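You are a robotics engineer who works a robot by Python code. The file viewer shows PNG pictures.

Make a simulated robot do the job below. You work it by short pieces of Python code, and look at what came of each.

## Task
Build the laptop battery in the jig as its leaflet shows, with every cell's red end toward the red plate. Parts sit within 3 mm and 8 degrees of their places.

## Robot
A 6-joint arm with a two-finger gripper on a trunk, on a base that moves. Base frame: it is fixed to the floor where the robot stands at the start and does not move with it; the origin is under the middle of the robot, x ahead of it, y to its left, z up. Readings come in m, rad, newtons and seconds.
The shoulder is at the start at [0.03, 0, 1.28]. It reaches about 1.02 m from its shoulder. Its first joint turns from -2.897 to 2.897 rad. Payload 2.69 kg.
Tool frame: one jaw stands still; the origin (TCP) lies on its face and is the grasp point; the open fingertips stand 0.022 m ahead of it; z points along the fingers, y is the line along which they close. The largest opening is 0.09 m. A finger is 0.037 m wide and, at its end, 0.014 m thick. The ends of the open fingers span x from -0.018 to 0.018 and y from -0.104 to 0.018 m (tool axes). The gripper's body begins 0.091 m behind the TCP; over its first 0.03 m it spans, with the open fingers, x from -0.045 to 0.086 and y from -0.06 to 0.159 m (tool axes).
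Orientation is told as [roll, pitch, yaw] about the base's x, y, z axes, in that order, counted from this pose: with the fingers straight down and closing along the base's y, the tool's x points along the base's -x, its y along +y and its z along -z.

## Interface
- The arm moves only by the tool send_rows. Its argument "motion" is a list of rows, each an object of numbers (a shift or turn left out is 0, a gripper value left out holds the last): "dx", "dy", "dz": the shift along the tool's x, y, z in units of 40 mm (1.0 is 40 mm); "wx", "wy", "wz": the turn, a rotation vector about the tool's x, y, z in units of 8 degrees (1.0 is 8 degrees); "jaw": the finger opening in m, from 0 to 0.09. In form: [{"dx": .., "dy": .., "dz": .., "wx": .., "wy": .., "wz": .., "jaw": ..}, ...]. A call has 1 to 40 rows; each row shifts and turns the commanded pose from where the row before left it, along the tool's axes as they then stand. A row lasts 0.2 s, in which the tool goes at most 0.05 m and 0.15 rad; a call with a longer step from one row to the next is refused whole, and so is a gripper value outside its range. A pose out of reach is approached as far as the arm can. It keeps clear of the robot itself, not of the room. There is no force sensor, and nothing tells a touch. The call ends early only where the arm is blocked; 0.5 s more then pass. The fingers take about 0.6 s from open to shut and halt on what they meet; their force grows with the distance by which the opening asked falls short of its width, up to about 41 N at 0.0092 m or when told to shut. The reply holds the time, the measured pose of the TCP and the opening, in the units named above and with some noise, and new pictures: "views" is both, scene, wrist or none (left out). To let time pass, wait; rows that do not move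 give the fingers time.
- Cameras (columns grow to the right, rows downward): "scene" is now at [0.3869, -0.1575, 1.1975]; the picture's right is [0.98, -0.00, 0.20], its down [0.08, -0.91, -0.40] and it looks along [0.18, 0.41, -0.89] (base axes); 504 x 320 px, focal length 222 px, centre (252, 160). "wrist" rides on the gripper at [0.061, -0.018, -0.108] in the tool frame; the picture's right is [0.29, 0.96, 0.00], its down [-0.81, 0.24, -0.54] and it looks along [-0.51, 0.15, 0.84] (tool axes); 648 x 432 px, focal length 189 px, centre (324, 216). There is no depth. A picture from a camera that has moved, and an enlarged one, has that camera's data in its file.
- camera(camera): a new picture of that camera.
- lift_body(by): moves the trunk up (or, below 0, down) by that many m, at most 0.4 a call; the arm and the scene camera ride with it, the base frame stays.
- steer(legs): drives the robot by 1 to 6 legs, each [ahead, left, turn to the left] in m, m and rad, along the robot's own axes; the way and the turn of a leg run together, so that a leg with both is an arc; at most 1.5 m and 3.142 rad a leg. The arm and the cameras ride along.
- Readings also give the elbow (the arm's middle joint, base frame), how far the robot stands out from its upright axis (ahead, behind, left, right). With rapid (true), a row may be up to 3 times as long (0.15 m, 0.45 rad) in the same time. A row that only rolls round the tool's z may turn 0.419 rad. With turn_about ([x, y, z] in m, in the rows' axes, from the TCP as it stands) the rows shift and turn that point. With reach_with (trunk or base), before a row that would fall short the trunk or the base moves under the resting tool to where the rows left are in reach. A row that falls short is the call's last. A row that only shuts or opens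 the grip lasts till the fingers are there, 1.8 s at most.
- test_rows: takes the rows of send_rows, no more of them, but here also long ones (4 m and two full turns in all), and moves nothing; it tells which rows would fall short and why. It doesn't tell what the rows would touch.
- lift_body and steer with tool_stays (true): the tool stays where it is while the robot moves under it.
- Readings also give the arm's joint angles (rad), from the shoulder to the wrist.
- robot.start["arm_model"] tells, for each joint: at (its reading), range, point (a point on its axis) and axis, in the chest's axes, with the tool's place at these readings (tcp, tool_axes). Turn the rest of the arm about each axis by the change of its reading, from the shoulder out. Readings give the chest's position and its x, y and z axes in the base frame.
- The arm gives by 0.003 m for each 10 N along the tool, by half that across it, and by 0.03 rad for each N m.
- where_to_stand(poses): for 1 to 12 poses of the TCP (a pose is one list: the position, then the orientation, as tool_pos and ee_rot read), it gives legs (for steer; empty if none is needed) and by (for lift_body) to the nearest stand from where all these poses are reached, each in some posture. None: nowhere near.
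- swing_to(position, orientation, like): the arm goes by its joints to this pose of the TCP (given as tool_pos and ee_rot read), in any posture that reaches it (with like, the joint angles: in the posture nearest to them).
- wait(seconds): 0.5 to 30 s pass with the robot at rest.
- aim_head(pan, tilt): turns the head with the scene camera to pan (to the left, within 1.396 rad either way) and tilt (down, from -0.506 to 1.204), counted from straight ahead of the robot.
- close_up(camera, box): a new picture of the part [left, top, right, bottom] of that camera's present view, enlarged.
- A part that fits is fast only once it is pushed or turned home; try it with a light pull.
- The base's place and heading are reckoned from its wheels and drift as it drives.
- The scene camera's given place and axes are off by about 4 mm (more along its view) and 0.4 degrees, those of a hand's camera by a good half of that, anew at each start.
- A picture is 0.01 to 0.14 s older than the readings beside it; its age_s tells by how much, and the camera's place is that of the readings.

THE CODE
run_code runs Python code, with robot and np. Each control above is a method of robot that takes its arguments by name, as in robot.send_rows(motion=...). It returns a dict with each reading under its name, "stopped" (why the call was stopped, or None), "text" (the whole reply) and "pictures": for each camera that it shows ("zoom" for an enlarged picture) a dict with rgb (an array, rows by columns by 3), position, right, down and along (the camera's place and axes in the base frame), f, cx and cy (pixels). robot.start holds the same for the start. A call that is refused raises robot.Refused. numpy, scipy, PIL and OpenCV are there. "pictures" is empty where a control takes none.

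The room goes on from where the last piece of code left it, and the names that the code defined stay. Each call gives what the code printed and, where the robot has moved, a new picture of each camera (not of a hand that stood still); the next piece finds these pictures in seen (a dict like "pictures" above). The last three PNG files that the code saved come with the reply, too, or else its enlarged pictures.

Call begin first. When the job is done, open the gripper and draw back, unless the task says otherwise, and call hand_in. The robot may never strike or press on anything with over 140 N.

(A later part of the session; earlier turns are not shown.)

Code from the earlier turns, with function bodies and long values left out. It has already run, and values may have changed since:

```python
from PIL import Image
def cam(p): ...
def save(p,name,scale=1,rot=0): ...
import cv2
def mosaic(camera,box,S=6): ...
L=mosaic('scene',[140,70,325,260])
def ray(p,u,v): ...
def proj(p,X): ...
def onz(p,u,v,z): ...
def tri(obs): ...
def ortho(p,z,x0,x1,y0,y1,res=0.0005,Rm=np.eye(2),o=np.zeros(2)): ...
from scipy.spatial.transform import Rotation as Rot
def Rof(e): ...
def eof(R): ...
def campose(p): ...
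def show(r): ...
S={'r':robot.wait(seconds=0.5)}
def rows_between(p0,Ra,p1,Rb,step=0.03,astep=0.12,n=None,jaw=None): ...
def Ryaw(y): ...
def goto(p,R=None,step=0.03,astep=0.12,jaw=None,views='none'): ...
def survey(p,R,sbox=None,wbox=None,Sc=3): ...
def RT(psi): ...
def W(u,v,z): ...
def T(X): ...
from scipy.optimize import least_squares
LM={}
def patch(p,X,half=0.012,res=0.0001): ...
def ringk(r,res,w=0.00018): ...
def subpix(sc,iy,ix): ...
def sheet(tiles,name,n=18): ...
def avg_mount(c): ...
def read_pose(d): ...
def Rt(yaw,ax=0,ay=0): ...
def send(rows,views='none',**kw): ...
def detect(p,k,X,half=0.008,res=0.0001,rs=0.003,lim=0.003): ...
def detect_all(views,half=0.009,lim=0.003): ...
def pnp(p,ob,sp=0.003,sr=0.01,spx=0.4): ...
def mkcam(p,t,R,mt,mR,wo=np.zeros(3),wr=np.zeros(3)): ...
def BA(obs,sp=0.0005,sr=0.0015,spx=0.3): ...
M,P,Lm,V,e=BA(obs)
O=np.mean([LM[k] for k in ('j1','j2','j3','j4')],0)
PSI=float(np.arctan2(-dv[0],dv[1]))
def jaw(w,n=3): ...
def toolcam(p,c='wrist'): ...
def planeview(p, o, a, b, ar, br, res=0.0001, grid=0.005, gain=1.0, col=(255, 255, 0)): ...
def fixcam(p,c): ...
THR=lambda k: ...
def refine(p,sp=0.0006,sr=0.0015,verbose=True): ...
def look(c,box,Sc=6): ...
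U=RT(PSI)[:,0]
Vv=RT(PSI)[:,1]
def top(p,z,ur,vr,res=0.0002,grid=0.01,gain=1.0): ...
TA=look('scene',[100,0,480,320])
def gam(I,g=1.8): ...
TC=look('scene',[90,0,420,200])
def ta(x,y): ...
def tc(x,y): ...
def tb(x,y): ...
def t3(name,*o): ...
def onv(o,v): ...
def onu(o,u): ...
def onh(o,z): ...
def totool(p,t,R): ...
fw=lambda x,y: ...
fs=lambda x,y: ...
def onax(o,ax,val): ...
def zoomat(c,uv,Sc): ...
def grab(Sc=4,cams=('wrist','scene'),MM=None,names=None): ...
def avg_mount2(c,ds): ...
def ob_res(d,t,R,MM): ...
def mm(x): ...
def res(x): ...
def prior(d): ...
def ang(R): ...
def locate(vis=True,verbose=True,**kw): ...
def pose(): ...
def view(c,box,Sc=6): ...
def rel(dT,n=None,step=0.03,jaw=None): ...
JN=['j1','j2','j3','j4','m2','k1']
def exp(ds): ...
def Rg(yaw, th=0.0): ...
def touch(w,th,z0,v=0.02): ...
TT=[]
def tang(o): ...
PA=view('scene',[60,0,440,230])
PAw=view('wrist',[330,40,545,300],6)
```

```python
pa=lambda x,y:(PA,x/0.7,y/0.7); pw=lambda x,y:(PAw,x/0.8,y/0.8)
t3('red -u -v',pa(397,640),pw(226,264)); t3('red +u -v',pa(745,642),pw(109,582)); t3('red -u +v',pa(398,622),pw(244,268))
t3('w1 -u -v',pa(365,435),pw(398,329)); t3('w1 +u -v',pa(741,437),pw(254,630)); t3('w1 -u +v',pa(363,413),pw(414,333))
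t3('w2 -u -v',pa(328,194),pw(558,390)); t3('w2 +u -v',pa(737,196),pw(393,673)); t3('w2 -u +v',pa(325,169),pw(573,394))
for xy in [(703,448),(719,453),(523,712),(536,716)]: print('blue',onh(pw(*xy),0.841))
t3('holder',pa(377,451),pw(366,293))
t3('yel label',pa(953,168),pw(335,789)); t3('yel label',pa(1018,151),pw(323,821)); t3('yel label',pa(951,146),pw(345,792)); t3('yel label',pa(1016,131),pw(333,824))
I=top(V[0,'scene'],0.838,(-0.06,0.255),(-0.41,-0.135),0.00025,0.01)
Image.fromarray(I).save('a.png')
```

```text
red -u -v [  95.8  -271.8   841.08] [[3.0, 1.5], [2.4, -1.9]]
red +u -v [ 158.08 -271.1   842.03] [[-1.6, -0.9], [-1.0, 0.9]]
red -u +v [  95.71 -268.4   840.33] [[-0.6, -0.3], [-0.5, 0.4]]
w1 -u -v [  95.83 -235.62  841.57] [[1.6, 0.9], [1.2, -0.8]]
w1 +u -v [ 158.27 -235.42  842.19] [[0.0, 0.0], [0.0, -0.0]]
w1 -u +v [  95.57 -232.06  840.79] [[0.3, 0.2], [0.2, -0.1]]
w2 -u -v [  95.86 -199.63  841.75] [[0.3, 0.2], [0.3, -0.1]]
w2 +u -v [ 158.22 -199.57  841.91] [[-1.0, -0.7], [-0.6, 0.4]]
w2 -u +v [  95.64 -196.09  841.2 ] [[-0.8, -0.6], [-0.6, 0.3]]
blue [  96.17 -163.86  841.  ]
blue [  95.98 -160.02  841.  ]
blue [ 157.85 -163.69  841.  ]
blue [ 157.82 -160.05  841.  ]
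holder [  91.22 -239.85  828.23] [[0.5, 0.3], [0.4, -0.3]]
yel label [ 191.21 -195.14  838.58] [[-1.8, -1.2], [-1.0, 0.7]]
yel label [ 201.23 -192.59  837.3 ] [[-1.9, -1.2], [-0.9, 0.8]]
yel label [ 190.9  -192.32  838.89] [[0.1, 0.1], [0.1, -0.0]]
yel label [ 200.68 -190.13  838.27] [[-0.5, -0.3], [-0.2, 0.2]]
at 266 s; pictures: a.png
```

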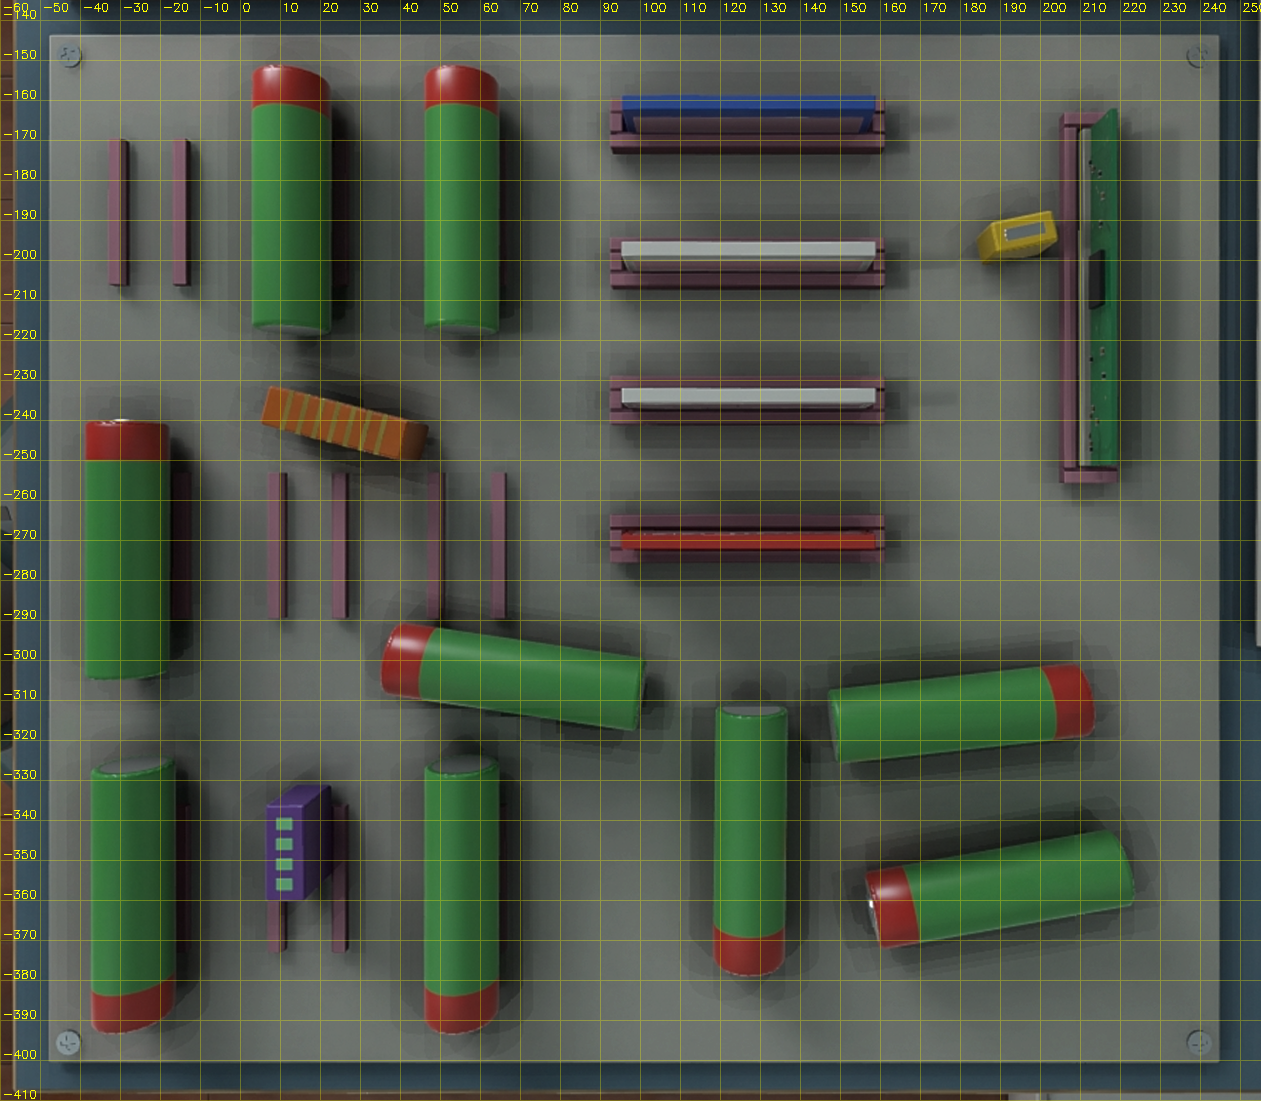

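```python
Lf=fixcam(L,'scene'); Hh,Wl=L['rgb'].shape[:2]
lf=lambda x,y:(Lf,Wl-y,x)
s0=V[0,'scene']; s1=V[1,'scene']
q1=t3('leaf bottom -v',lf(920,1086),(s0,1133,593),pa(1254,743))
q2=t3('frame corner',lf(893,1052),(s0,1152,571),pa(1294,716))
q3=t3('frame +v',lf(65,683),(s1,1281,262),tb(295,623))
q4=t3('from above screw',lf(897,873),(s0,1345,572))
q5=t3('from above screw2',lf(646,780),(s0,1349,274))
Q=np.array([q1,q2,q3,q4,q5]); co=np.linalg.lstsq(np.c_[np.ones(5),Q[:,1],Q[:,2]-0.82],Q[:,0],rcond=None)[0]; print(co,np.degrees(np.arctan(co[2])))
def leaf_u(v,z): return co[0]+co[1]*v+co[2]*(z-0.82)
c,d=ray(*lf(1084,50)); c=T(c); d=d@RT(PSI); s=(leaf_u(c[1],c[2])-c[0])/(d[0]-co[1]*d[1]-co[2]*d[2]); print('top',c+s*d)
print(S['r']['stands out'],S['r']['tool_pos'])
goto(W(0.0,-0.1,0.95),Rg(0,0)); r=goto(W(0.1,0,0.97),Ryaw(-np.pi/2)); print(r['text'])
```

```text
leaf bottom -v [ 262.42 -298.74  823.76] [[-1.8, -0.4], [0.1, -0.0], [3.3, 0.6]]
frame corner [ 265.46 -289.59  830.65] [[-1.2, -0.3], [0.3, 0.2], [2.0, -0.2]]
frame +v [267.38 112.63 831.1 ] [[0.2, -0.1], [0.3, 0.1], [-1.1, 0.4]]
from above screw [ 293.4  -282.78  878.63] [[-0.6, 0.1], [0.6, -0.1]]
from above screw2 [ 294.6  -195.44  877.64] [[-0.8, 0.2], [0.9, -0.5]]
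[0.26065843 0.00330601 0.58625939] 30.381364422544355
top [ 0.41431466 -0.29816649  1.08377738]
[0.643, 0.27, 0.27, 0.27] [0.5683, -0.1079, 0.9315]
time: 272.0
tool_pos: [0.5865, 0.1999, 0.9717]
ee_rot: [0.004, -0.003, -1.573]
width: 0.0296
joint angles: [-0.347, 0.564, 0.0, 1.581, -0.005, 0.99, 1.922]
elbow: [0.2661, 0.086, 1.3819]
joints allow a turn about the tool's z of: [1.047, -4.887]
trunk travel left (down, up): [-0.128, 0.412]
robot x, y, heading: [0.0004, 0.0013, 0.005]
stands out: [0.703, 0.27, 0.288, 0.27]
chest position: [0.0032, 0.0015, 1.0598]
chest axes: [[1.0, 0.0, -0.0031], [0.0, 1.0, -0.001], [0.0031, 0.001, 1.0]]
head pan, tilt: [0.002, 0.353]
at 272 s; pictures: scene, wrist
```

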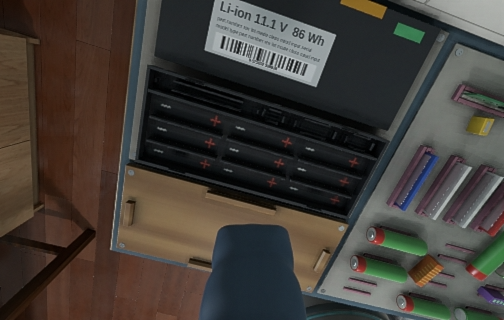

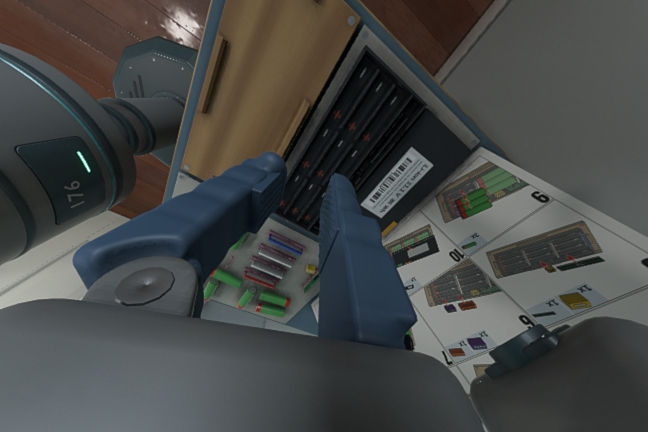

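```python
Rtray=Rg(-np.pi/2,np.radians(11.6))
def at(P,R,pc): return W(*(np.array(P,float)/1000))-R@(np.array(pc,float)/1000)
goto(at([160.7,62,844.5+45],Rtray,[0,0,14]),Rtray,jaw=0.09); locate()
def turn(rvW):
    t,R=pose(); return send(rows_between(t,R,t,Rot.from_rotvec(RT(PSI)@np.radians(rvW)).as_matrix()@R))
for d in (0.2,0.2,0.2,0.2,0.2,0.2,-0.3,-0.3,-0.3,-0.3):
    turn([0,0,d]); print(d,end=' '); locate()
save(np.zeros((8,8,3),np.uint8),'z.png')
```

```text
loc [158.55  63.14 902.38] [ 11.41   0.29 -89.67] n 19 rms 0.9 corr [-0.7 -0.4 -0.1] w 0.0902
0.2 loc [158.57  63.13 902.46] [ 11.41   0.29 -89.65] n 18 rms 0.5 corr [-0.7 -0.5 -0.1] w 0.0902
0.2 loc [158.27  63.29 902.92] [ 11.38   0.21 -89.15] n 20 rms 0.8 corr [-0.5 -0.3 -0.5] w 0.0902
0.2 loc [158.27  63.29 902.91] [ 11.38   0.21 -89.16] n 20 rms 0.9 corr [-0.5 -0.3 -0.5] w 0.0902
0.2 loc [158.26  63.28 902.92] [ 11.38   0.22 -89.16] n 20 rms 0.8 corr [-0.5 -0.3 -0.5] w 0.0902
0.2 loc [158.02  63.44 903.34] [ 11.32   0.15 -88.67] n 21 rms 1.0 corr [-0.4 -0.2  0. ] w 0.0902
0.2 loc [158.03  63.42 903.3 ] [ 11.31   0.14 -88.67] n 21 rms 0.8 corr [-0.4 -0.2  0. ] w 0.0902
-0.3 loc [157.72  63.58 902.72] [ 11.31   0.14 -88.66] n 20 rms 0.9 corr [ 0.  -0.1 -0.5] w 0.0902
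-0.3 loc [158.22  63.02 902.76] [ 11.27   0.09 -89.17] n 20 rms 0.8 corr [-0.4 -0.3  0.2] w 0.0902
-0.3 loc [157.91  63.2  903.18] [ 1.127e+01  8.000e-02 -8.916e+01] n 20 rms 0.8 corr [-0.4 -0.3  0.2] w 0.0902
-0.3 loc [157.68  63.44 902.61] [ 1.121e+01  1.000e-02 -8.968e+01] n 20 rms 1.0 corr [-0.3  0.   0.3] w 0.0902
at 283 s; pictures: scene, wrist, z.png
```

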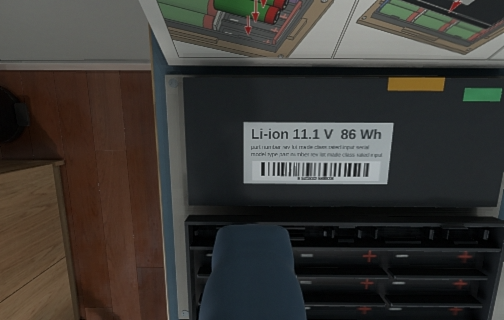

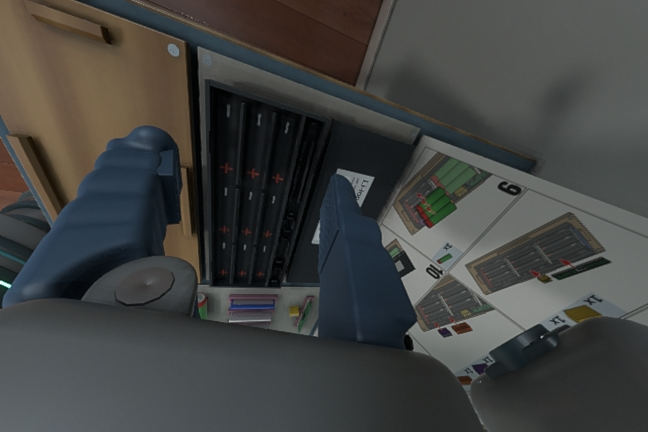

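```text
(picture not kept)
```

```python
def servo(t1,R1,tol=(0.4,0.4,0.5),atol=0.32,n=8,step=0.02,verbose=True,vis=True,**kw):
    if S.get('tr') is not S['r']: locate(vis=vis,verbose=False,**kw)
    for i in range(n+1):
        t,R=pose(); e=(T(t1)-T(t))*1000; rv=np.degrees(Rot.from_matrix(R.T@R1).as_rotvec())
        if (np.all(abs(e)<=tol) and np.all(abs(rv)<=atol)) or i==n: break
        rv=np.where(abs(rv)>atol,rv,0)
        d=np.where(abs(e)>0.6*np.array(tol),e,0)
        send(rows_between(t,R,t+RT(PSI)@d/1000,R@Rot.from_rotvec(np.radians(rv)).as_matrix(),step=step))
        locate(vis=vis,verbose=False,**kw)
    if verbose: print('servo it',i,'at',np.round(T(t)*1000,2),'err',np.round(e,2),'rot err',np.round(rv,2),'w',S['r']['width'])
    return e
def mark(p,pts,col=(255,255,0),I=None):
    I=p['rgb'].copy() if I is None else I
    for X in pts:
        u,v=proj(p,X); cv2.drawMarker(I,(int(u),int(v)),col,cv2.MARKER_CROSS,14,1)
    return I
servo(at([160.7,62,844.5+16],Rtray,[0,0,14]),Rtray)
servo(at([160.7,62,844.5+6],Rtray,[0,0,14]),Rtray)
p=view('wrist',[100,60,420,270],4); save(gam(p['rgb'],1.5),'a.png')
```

```text
servo it 2 at [158.14  61.89 874.66] err [-0.25  0.11 -0.45] rot err [ 0.05 -0.31 -0.24] w 0.0902
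servo it 6 at [158.18  62.21 864.64] err [-0.29 -0.21 -0.42] rot err [ 0.01  0.24 -0.11] w 0.0902
at 291 s; pictures: scene, wrist, a.png
```

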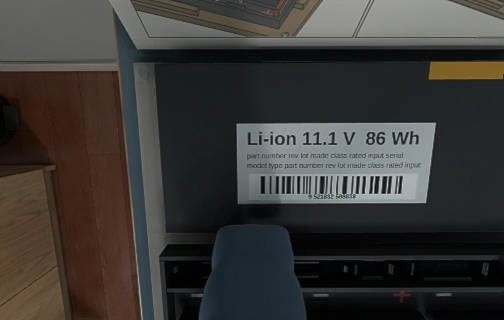

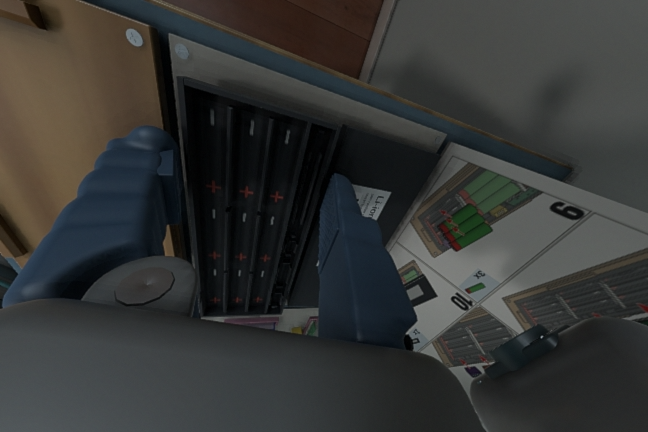

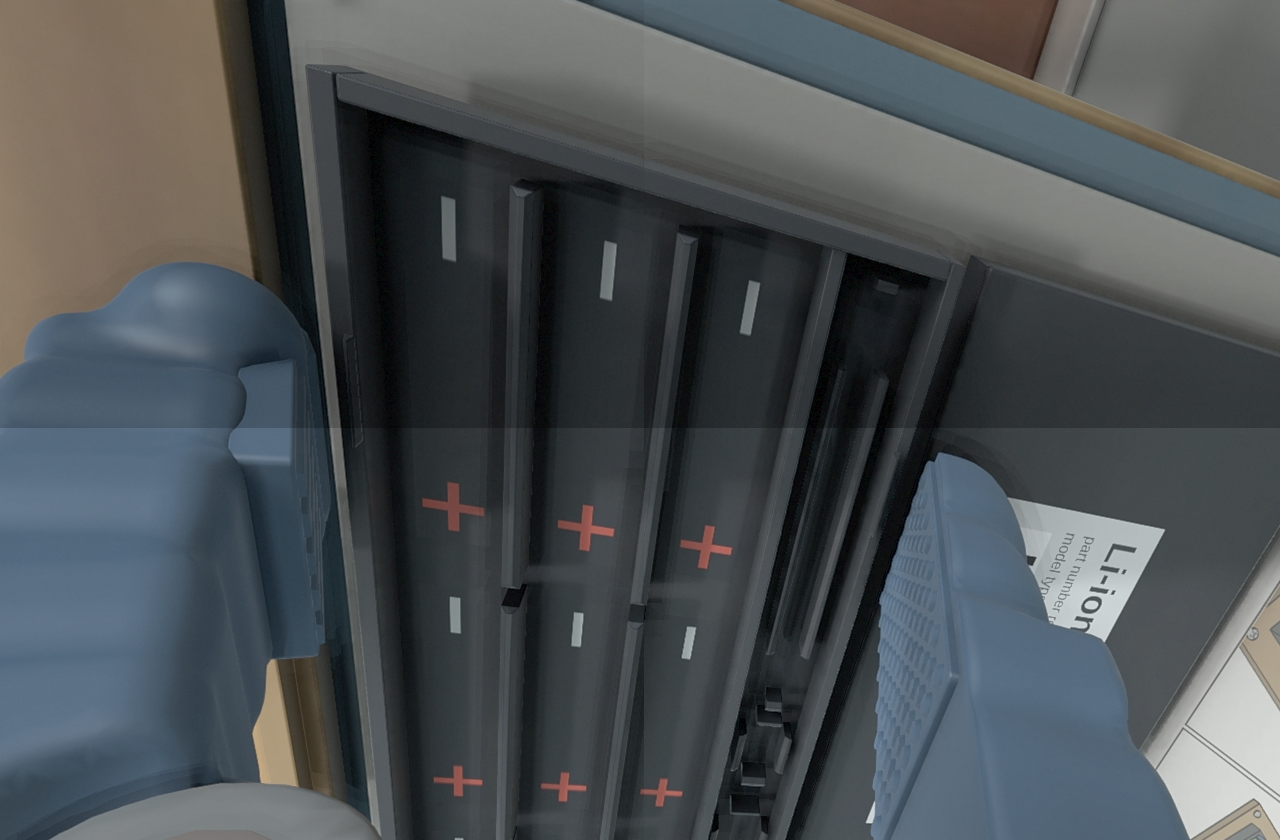

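```python
servo(at([160.2,62,844.5],Rtray,[0,0,14]),Rtray,tol=(0.5,1,0.4))
servo(at([159.2,62,844.5],Rtray,[0,0,14]),Rtray,tol=(0.4,1,0.45))
XT={k:T(LM.pop(k))-np.array([0.115,0,0.833]) for k in list(LM) if k[0]=='x'}
for w in (0.086,0.083,0.080):
    r=jaw(w); print(w,r['width'])
locate()
p=view('wrist',[100,60,420,270],4); save(gam(p['rgb'],1.5),'a.png')
```

```text
servo it 2 at [157.26  61.61 858.04] err [0.12 0.39 0.18] rot err [ 0.02  0.24 -0.12] w 0.0902
servo it 4 at [156.05  61.51 858.39] err [ 0.33  0.49 -0.18] rot err [-0.08  0.2  -0.11] w 0.0902
0.086 0.0866
0.083 0.0861
0.08 0.0861
loc [155.21  62.   858.42] [ 11.79  -0.23 -90.09] n 5 rms 1.8 corr [0.3 0.5 0.1] w 0.0861
at 301 s; pictures: scene, wrist, a.png
```

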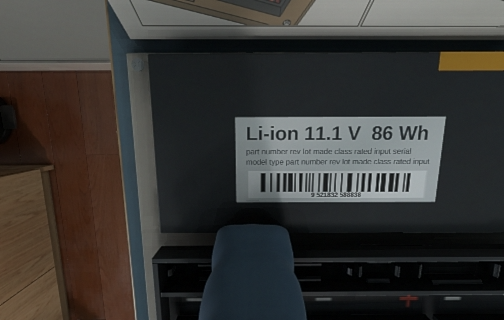

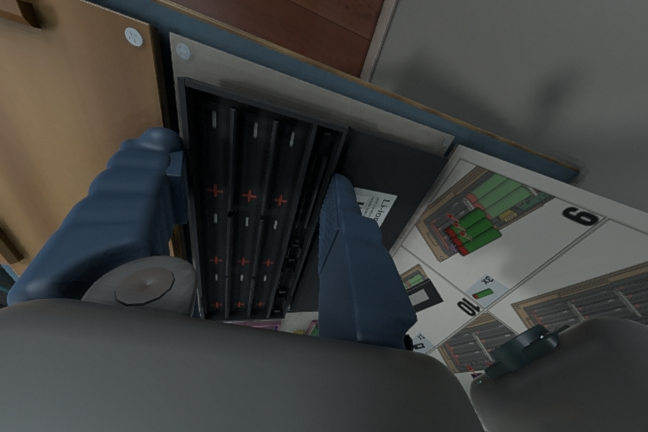

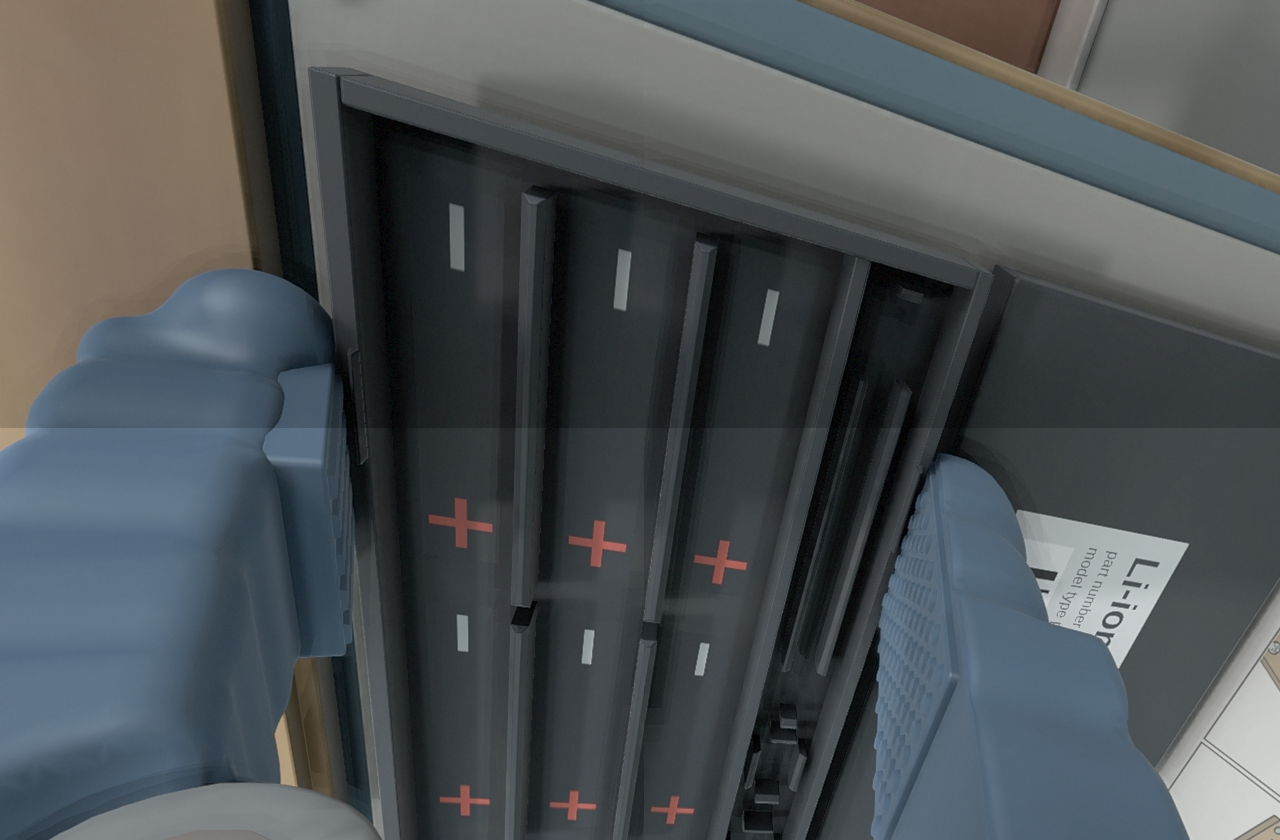

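```python
def objpose(model,o0,R0_,views_,lim=0.003,thr=0.55,verbose=True):
    # model: name->offset; pose in table frame (o0,R0_)
    o,Rm=np.array(o0,float),R0_
    for it in range(2):
        ob=[]
        for p in views_:
            for k,x in model.items():
                d=detect(p,k,W(*(o+Rm@x)),0.010,lim=lim if it==0 else 0.0012)
                if d and d[1]>thr: ob.append((p,x,d[0]))
        def f(y):
            Rr=Rot.from_rotvec(y[3:]).as_matrix()@Rm
            e=np.concatenate([(proj(p,W(*(o+y[:3]+Rr@x)))-uv)/p['f']/0.0004 for p,x,uv in ob]); e=e/np.sqrt(np.sqrt(1+(e/2)**2))
            return np.concatenate([e,y[:3]/0.005,y[3:]/0.05])
        s=least_squares(f,np.zeros(6),x_scale=0.001); o=o+s.x[:3]; Rm=Rot.from_rotvec(s.x[3:]).as_matrix()@Rm
    if verbose: print('obj',np.round(o*1000,2),np.round(np.degrees(Rot.from_matrix(Rm).as_euler('xyz')),2),'n',len(ob),'rms %.1f'%np.sqrt(np.mean(s.fun[:-6]**2)))
    return o,Rm
def toolT():
    t,R=pose(); return T(t),RT(PSI).T@R
def inhand(o,Rm):
    t,R=toolT(); return R.T@(o-t),R.T@Rm
def fromhand(h):
    t,R=toolT(); return t+R@h[0],R@h[1]
o,Rm=objpose(XT,[0.115,0,0.833],np.eye(3),[view('wrist',[195,170,303,314],6)]); HT=inhand(o,Rm)
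jaw(0.077,2)
rel([0,0,0.008],n=3); locate()
o,Rm=objpose(XT,*fromhand(HT),[view('wrist',[195,170,303,314],6)]); HT=inhand(o,Rm); print(HT[0])
save(np.zeros((8,8,3),np.uint8),'z.png')
```

```text
obj [1.1498e+02 4.2000e-01 8.3280e+02] [0.09 0.01 0.18] n 9 rms 0.1
loc [155.84  61.64 867.34] [ 11.79  -0.24 -90.11] n 4 rms 1.2 corr [-0.2 -0.2 -0.3] w 0.0855
obj [1.1571e+02 7.0000e-02 8.4170e+02] [ 0.08 -0.04  0.15] n 9 rms 0.1
[-0.06153783 -0.04446436  0.01717432]
at 304 s; pictures: scene, wrist, z.png
```

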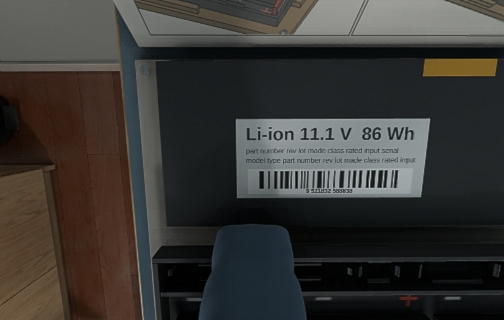

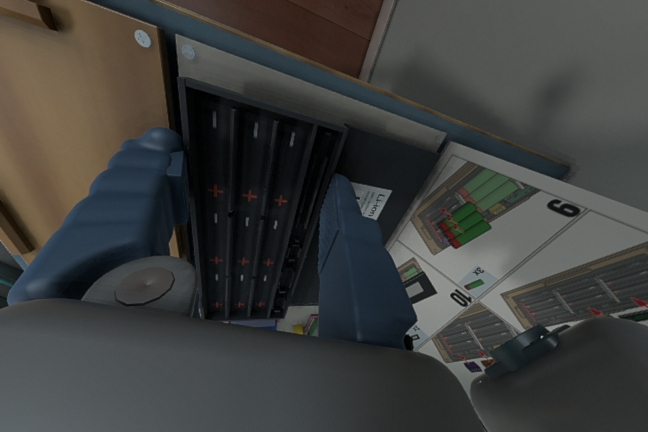

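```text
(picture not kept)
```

```python
def tool_for(h,o,Rm=np.eye(3)):
    R=Rm@h[1].T; return W(*(np.array(o)-R@h[0])),RT(PSI)@R
rel([0,0,0.008],n=2); rel([-0.1157,0,0],step=0.012); locate()
o,Rm=objpose(XT,*fromhand(HT),[view('wrist',[195,170,303,314],6)]); HT=inhand(o,Rm)
servo(*tool_for(HT,[0,0,0.839]),tol=(0.3,0.35,0.8))
o,Rm=objpose(XT,*fromhand(HT),[view('wrist',[195,170,303,314],6)]); HT=inhand(o,Rm)
p=view('wrist',[100,30,420,330],3); save(gam(p['rgb'],1.5),'a.png')
```

```text
loc [ 39.77  63.47 875.44] [ 11.79  -0.28 -90.11] n 8 rms 1.3 corr [-0.2  0.5  0.2] w 0.0855
obj [-3.6000e-01  1.8700e+00  8.4982e+02] [ 0.04 -0.05  0.15] n 9 rms 0.2
servo it 8 at [ 40.    60.96 864.52] err [0.32 0.55 0.02] rot err [ 0.07 -0.03  0.15] w 0.0855
obj [-1.400e-01 -6.700e-01  8.389e+02] [-0.   -0.07  0.14] n 9 rms 0.1
at 315 s; pictures: scene, wrist, a.png
```

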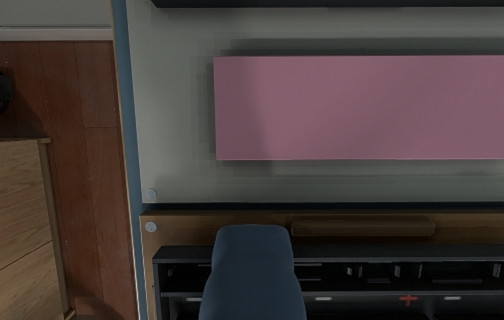

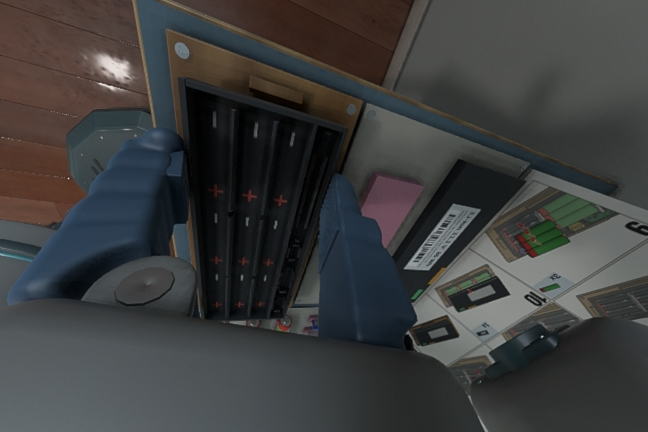

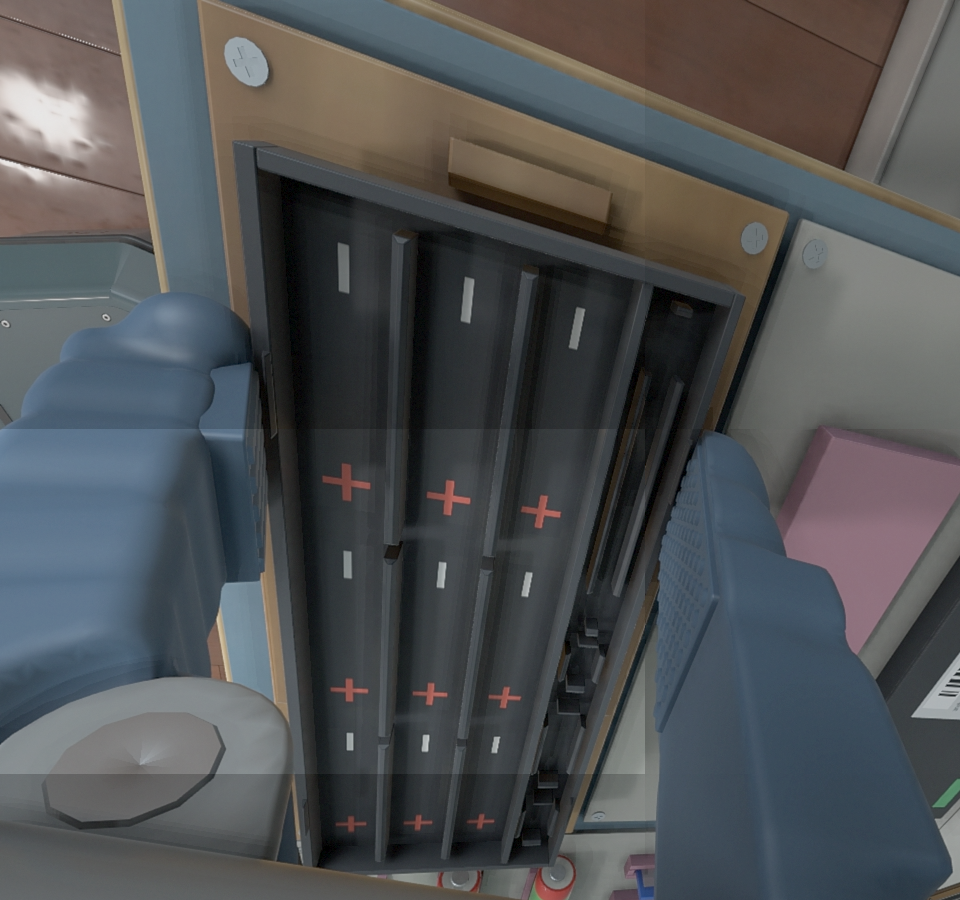

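```python
for zt in (0.835,0.832,0.830,0.8288):
    o,Rm=fromhand(HT); d=np.array([0,0,zt])-o; d[:2]=np.clip(d[:2],-0.0007,0.0007)*0.8
    rel(d,n=1); locate()
    o,Rm=objpose(XT,*fromhand(HT),[view('wrist',[195,170,303,314],6)]); 
    h=inhand(o,Rm); slip=np.linalg.norm(h[0]-HT[0]); HT=h
    if slip>0.0007: print('moved in hand',slip); break
save(np.zeros((8,8,3),np.uint8),'z.png')
```

```text
loc [ 40.73  62.18 860.78] [ 11.79  -0.38 -90.11] n 7 rms 0.9 corr [-0.   0.3  0.4] w 0.0855
obj [5.8000e-01 5.2000e-01 8.3522e+02] [-0.06 -0.05  0.13] n 9 rms 0.1
loc [ 40.27  61.21 857.11] [ 11.88  -0.31 -90.15] n 8 rms 1.2 corr [-0.3 -0.2 -0.6] w 0.0855
obj [ 1.1000e-01 -3.9000e-01  8.3142e+02] [ 0.   -0.14  0.1 ] n 9 rms 0.1
loc [ 40.58  61.5  855.86] [ 11.86  -0.37 -90.19] n 6 rms 1.0 corr [-0.2  0.5 -0.2] w 0.0855
obj [ 3.8000e-01 -1.0000e-01  8.3024e+02] [-0.06 -0.12  0.06] n 9 rms 0.1
loc [ 40.26  61.57 854.07] [ 11.82  -0.3  -90.13] n 8 rms 1.1 corr [0.1 0.2 0.2] w 0.0855
obj [ 1.000e-01 -5.000e-02  8.284e+02] [ 0.01 -0.08  0.12] n 9 rms 0.1
at 320 s; pictures: scene, wrist, z.png
```

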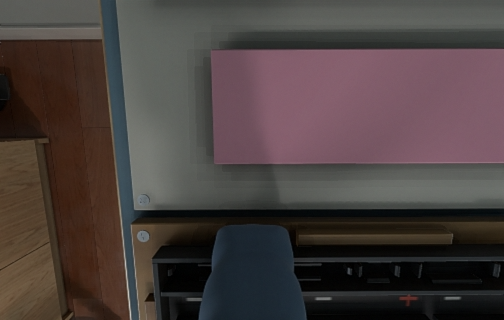

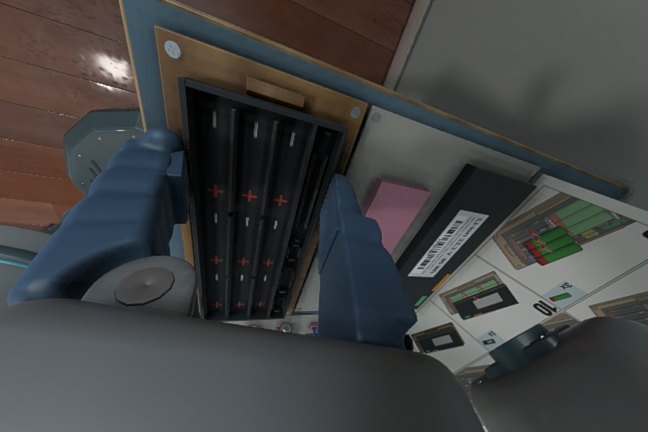

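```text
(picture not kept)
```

```python
jaw(0.09,3); rel([0.0018,0,0.0003]); rel([0,0,0.03],n=3); rel([0,0,0.03]); 
goto(W(0.0,-0.075,0.92),Rg(0,0),jaw=0.066); locate()
ps=view('scene',[150,0,360,230],6); pwv=view('wrist',[324,110,540,254],6)
TR=objpose(XT,[0,0,0.828],np.eye(3),[ps,pwv])
save(gam(ps['rgb'],1.5),'a.png',0.7)
```

```text
loc [ 8.9000e-01 -7.4300e+01  9.2182e+02] [ 0.12  0.09 -0.39] n 13 rms 0.7 corr [-0.2  0.4 -0.1] w 0.0659
obj [-3.1000e-01  1.2000e-01  8.2788e+02] [ 0.02 -0.04  0.36] n 15 rms 0.2
at 327 s; pictures: scene, wrist, a.png
```

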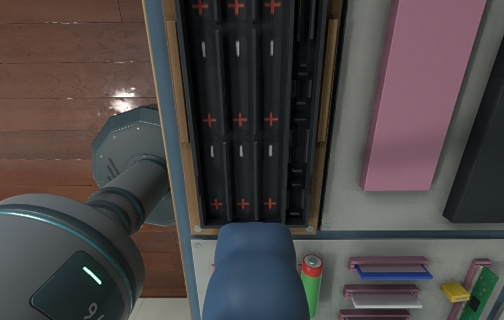

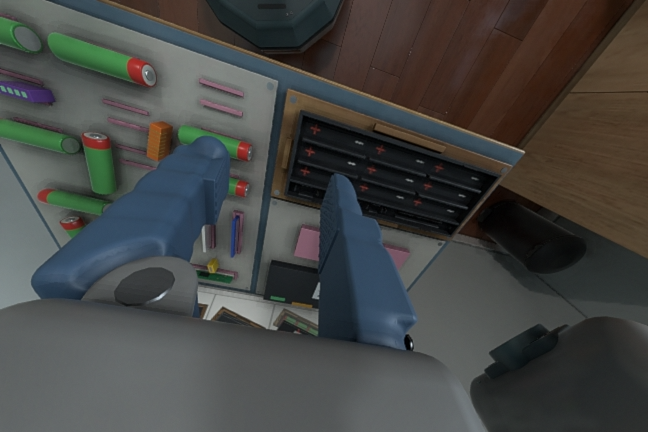

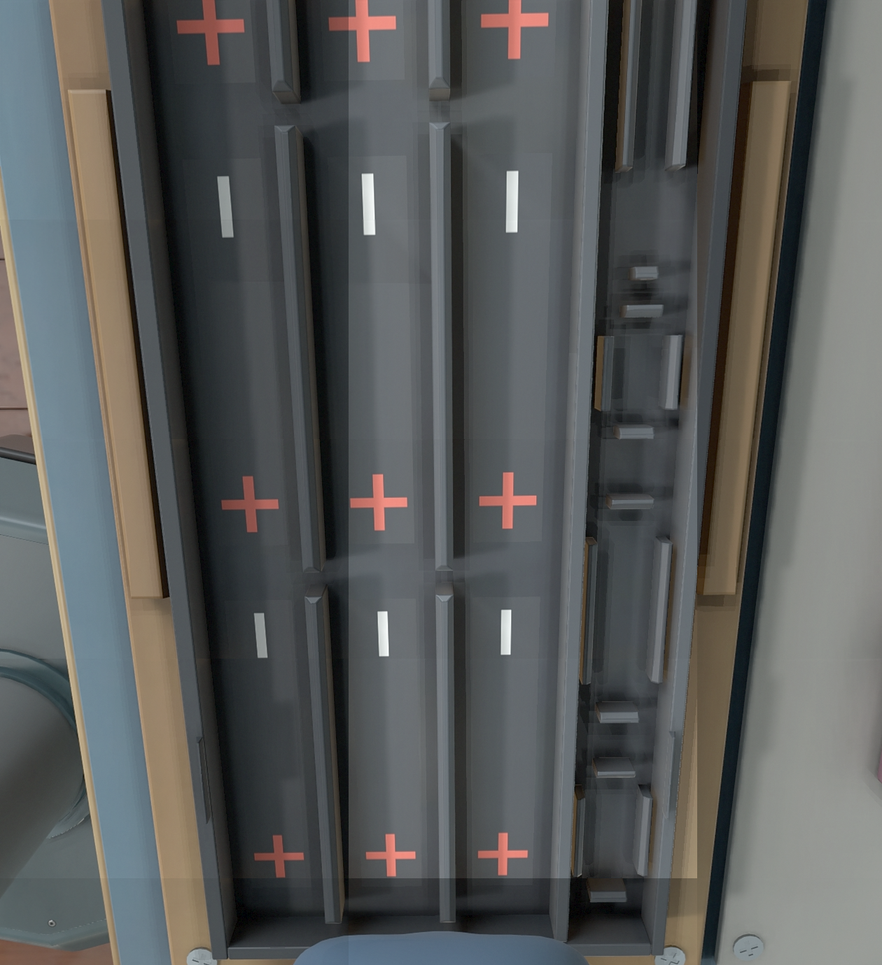

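```python
def traymap(p,o,z,ur,vr,res,grid,gain=2.0):
    return planeview(p,W(o[0],o[1],z),Vv,U,(vr[1],vr[0]),(ur[1],ur[0]),res,grid,gain)
I1=traymap(TA,(0.115,0),0.8412,(0.020,0.046),(-0.002,0.112),0.00007,0.005)
I2=traymap(TA,(0.115,0),0.8412,(0.020,0.046),(-0.112,0.002),0.00007,0.005)
Image.fromarray(np.vstack([I1,I2])).save('a.png')
Is=[traymap(TA,(0.115,0),0.8442,(-0.046,0.028),(v-0.01,v+0.01),0.00007,0.005) for v in (0.103,0.035,-0.035,-0.103)]
Image.fromarray(np.hstack(Is)).save('b.png')
```

```text
at 327 s; pictures: a.png, b.png
```

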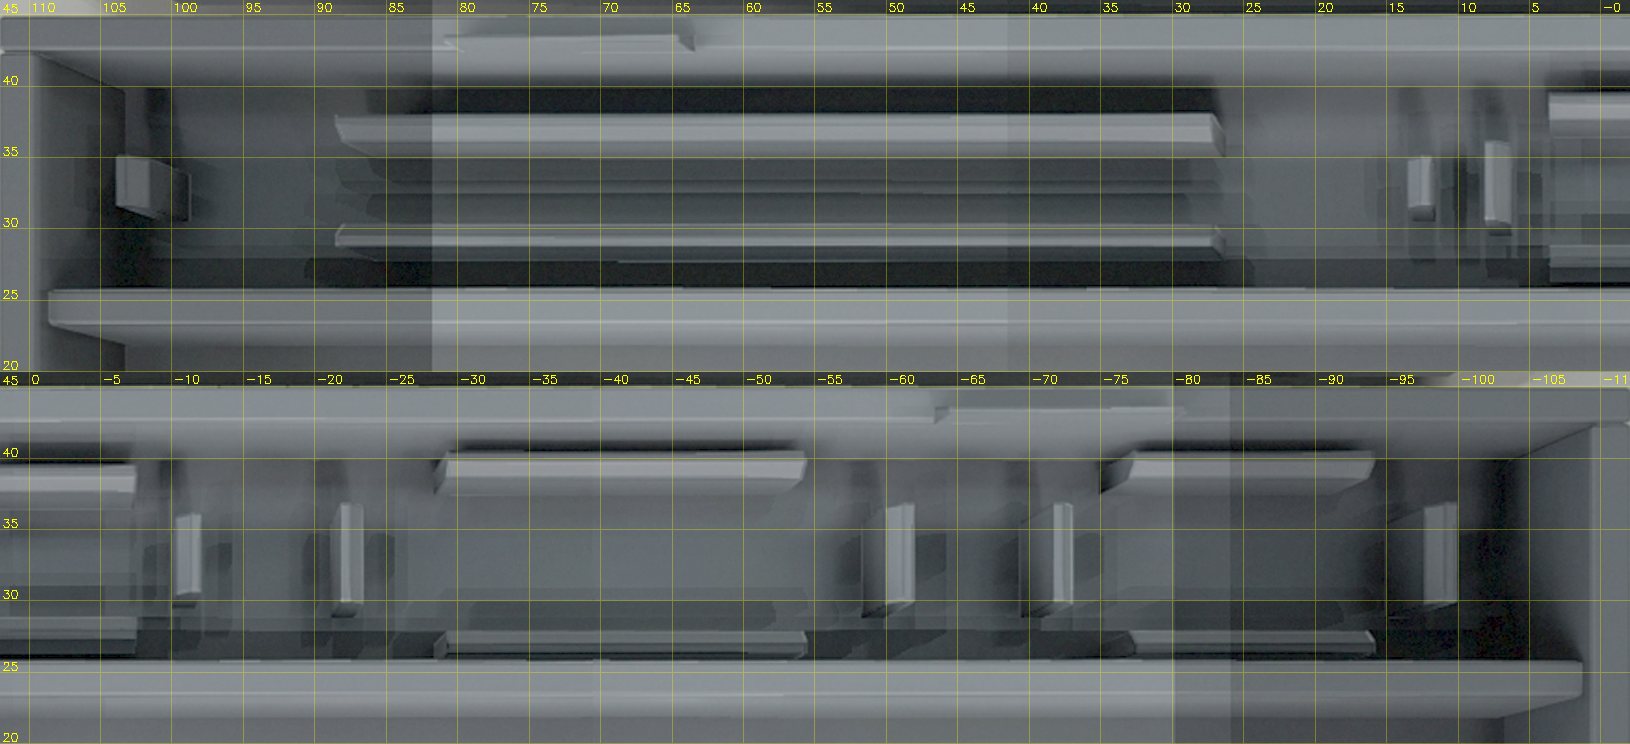

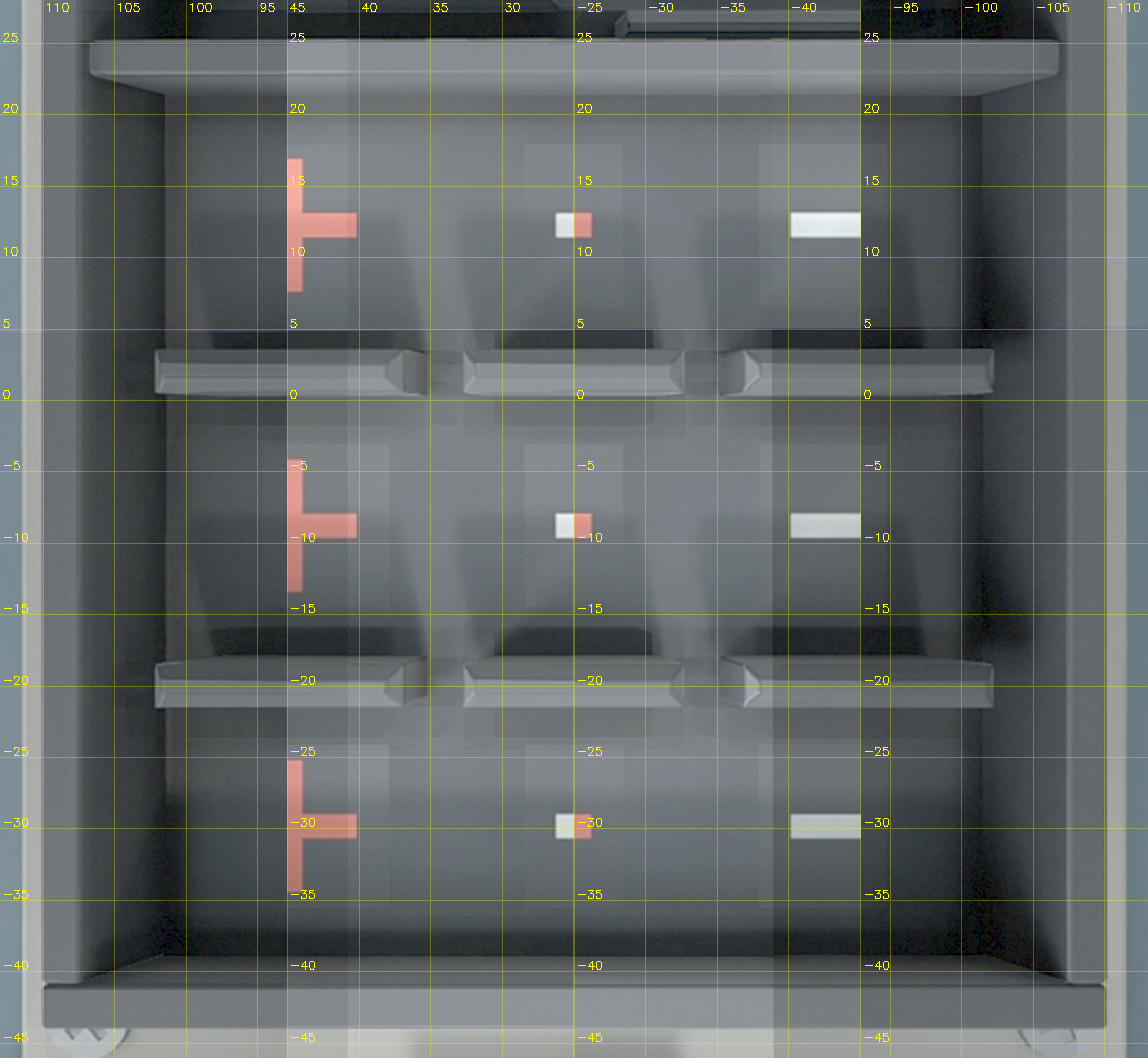

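```python
import itertools
def box_edges(dims):
    E=[]
    for ax in range(3):
        a,b=[i for i in range(3) if i!=ax]
        for sa,sb in itertools.product((-1,1),(-1,1)):
            E.append((ax,a,sa,b,sb))
    return E
def Wn(X): return O+np.asarray(X)@RT(PSI).T
def edge_samples(p,dims,o,Rm,zmin=None,crease=True,sp=0.001):
    c=Rm.T@(T(p['position'])-o); out=[]
    for ax,a,sa,b,sb in box_edges(dims):
        fa=(sa*c[a]-dims[a]/2)/np.linalg.norm(c); fb=(sb*c[b]-dims[b]/2)/np.linalg.norm(c)
        if fa<=0 and fb<=0: continue
        if fa>0 and fb>0 and (not crease or min(fa,fb)<0.08): continue
        n=max(3,int(dims[ax]/sp))
        for s in np.linspace(-0.5+0.0009/dims[ax],0.5-0.0009/dims[ax],n):
            x=np.zeros(3); x[ax]=s; x[a]=sa/2; x[b]=sb/2
            if zmin is not None and (o+Rm@(x*dims))[2]<zmin: continue
            out.append((x,np.eye(3)[ax],1.0 if (fa>0)!=(fb>0) else 0.5))
    return out
def prep(p):
    if 'log' not in p: p['log']=cv2.GaussianBlur(np.sqrt(p['rgb'].astype(np.float32)+4),(0,0),0.9)
    return p['log']
def search(p,uv,nrm,N,score=None):
    I=prep(p); s=np.arange(-N-1,N+1.01,0.5)
    xy=(uv[:,None,:]+s[None,:,None]*nrm[:,None,:]-0.5).astype(np.float32)
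    Pf=cv2.remap(I,xy[...,0],xy[...,1],cv2.INTER_LINEAR,borderMode=cv2.BORDER_REPLICATE)
    D=Pf[:,4:]-Pf[:,:-4]; m=D.mean(-1,keepdims=True)
    G=np.sqrt((m[...,0]**2)*3*0.5+((D-m)**2).sum(-1)*2); ss=s[2:-2]
    Gw=G*np.exp(-0.5*(ss/(0.8*N))**2); i=np.clip(np.argmax(Gw,1),1,len(ss)-2); k=np.arange(len(i))
    a,b,c=G[k,i-1],G[k,i],G[k,i+1]; off=np.clip(0.5*(a-c)/np.minimum(a-2*b+c,-1e-6),-1,1)
    ok=(b>0.45)&(uv[:,0]>2)&(uv[:,1]>2)&(uv[:,0]<I.shape[1]-2)&(uv[:,1]<I.shape[0]-2)
    return ss[i]+off*0.5,ok
def fit_box(dims,o,Rm,views_,sp=(2,2,2),sr=(3,3,3),sd=0.001,zmin=None,crease=True,Ns=(1.5,0.9,0.5,0.4),occl=None,verbose=True,floor=None):
    d0,o0,Rm0=np.array(dims,float),np.array(o,float),Rm.copy(); y=np.zeros(9)
    un=lambda y:(d0+y[6:],o0+y[:3],Rot.from_rotvec(y[3:6]).as_matrix()@Rm0)
    for Nmm in Ns:
        dims,o,Rm=un(y); data=[]
        for p in views_:
            sm=edge_samples(p,dims,o,Rm,zmin,crease)
            x=np.array([a[0] for a in sm]); dr=np.array([a[1] for a in sm]); wt=np.array([a[2] for a in sm])
            X=o+(x*dims)@Rm.T; uv=proj(p,Wn(X)); tg=proj(p,Wn(X+dr@Rm.T*1e-4))-uv; ln=np.linalg.norm(tg,axis=1); tg/=ln[:,None]; nr=np.c_[-tg[:,1],tg[:,0]]
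            sc=p['f']/((Wn(o)-p['position'])@p['along'])/1000
            s,ok=search(p,uv,nr,max(2,Nmm*sc)); ok&=ln>0.025*sc
            if occl: ok&=~occl(p,uv)
            data.append((p,x[ok],(uv+s[:,None]*nr)[ok],nr[ok],wt[ok]/sc))
        def f(y):
            dims,o,Rm=un(y)
            e=np.concatenate([((proj(p,Wn(o+(x*dims)@Rm.T))-q)*nr).sum(1)*wt/0.2 for p,x,q,nr,wt in data if len(x)])
            e=e/np.sqrt(1+(e/(Nmm*2.0))**2)**0.8
            ex=[] if floor is None else [(o[2]-dims[2]/2-floor)/0.00005]
            return np.concatenate([e,y[:3]/(np.array(sp)/1000),y[3:6]/np.radians(sr),y[6:]/(np.array(sd)/1000),ex])
        s=least_squares(f,y,x_scale=0.001); y=s.x
    dims,o,Rm=un(y); S['fitdata']=data
    if verbose: print('box',np.round(dims*1000,2),'at',np.round(o*1000,2),np.round(np.degrees(Rot.from_matrix(Rm).as_euler('xyz')),2),'n',[len(a[1]) for a in data],'med %.2f'%np.median(abs(s.fun[:-9])*0.2))
    return dims,o,Rm
def draw_box(p,dims,o,Rm,I=None,col=(255,255,0),g=1.4):
    I=gam(p['rgb'],g).copy() if I is None else I
    for x,_,w in edge_samples(p,np.array(dims),o,Rm):
        u,v=proj(p,Wn(o+Rm@(x*dims))); 
        if 0<=u<I.shape[1]-1 and 0<=v<I.shape[0]-1: I[int(v-0.5):int(v-0.5)+2,int(u-0.5):int(u-0.5)+2]=col
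    return I
def crop(p,I,o,half):
    u,v=proj(p,Wn(o)); h=int(half*p['f']/((Wn(o)-p['position'])@p['along']))
    return np.array(Image.fromarray(I).crop((int(u)-h,int(v)-h,int(u)+h,int(v)+h)))
def tile(ims,name,size=500,n=3):
    sheet([cv2.resize(i,(size,size),interpolation=cv2.INTER_AREA if i.shape[0]>size else cv2.INTER_CUBIC) for i in ims],name,min(n,len(ims)))
PL={}; ims=[]
for nm,v in dict(red=-0.270,w1=-0.234,w2=-0.198,blue=-0.162).items():
    vs=[PA,PAw] if nm!='blue' else [PAw,TC]
    PL[nm]=fit_box([0.062,0.0036,0.018],[0.127,v,0.832],np.eye(3),vs,sp=(1,1,0.3),sr=(2,0.2,0.5),sd=0.5,zmin=0.8335,floor=0.823)
    ims+=[crop(p,draw_box(p,*PL[nm]),PL[nm][1],0.04) for p in vs]
tile(ims,'a.png',400,4)
```

```text
box [62.23  3.53 18.5 ] at [ 126.89 -270.14  832.25] [-0.99 -0.05  0.02] n [143, 146] med 0.01
box [62.45  3.46 18.59] at [ 126.95 -234.03  832.3 ] [-0.74 -0.03 -0.01] n [73, 146] med 0.02
box [62.45  3.39 18.66] at [ 126.97 -197.94  832.33] [-0.24 -0.01  0.01] n [135, 146] med 0.02
box [62.33  3.26 18.81] at [ 126.98 -162.05  832.41] [-0.35  0.01  0.  ] n [146, 141] med 0.01
at 327 s; pictures: a.png
```

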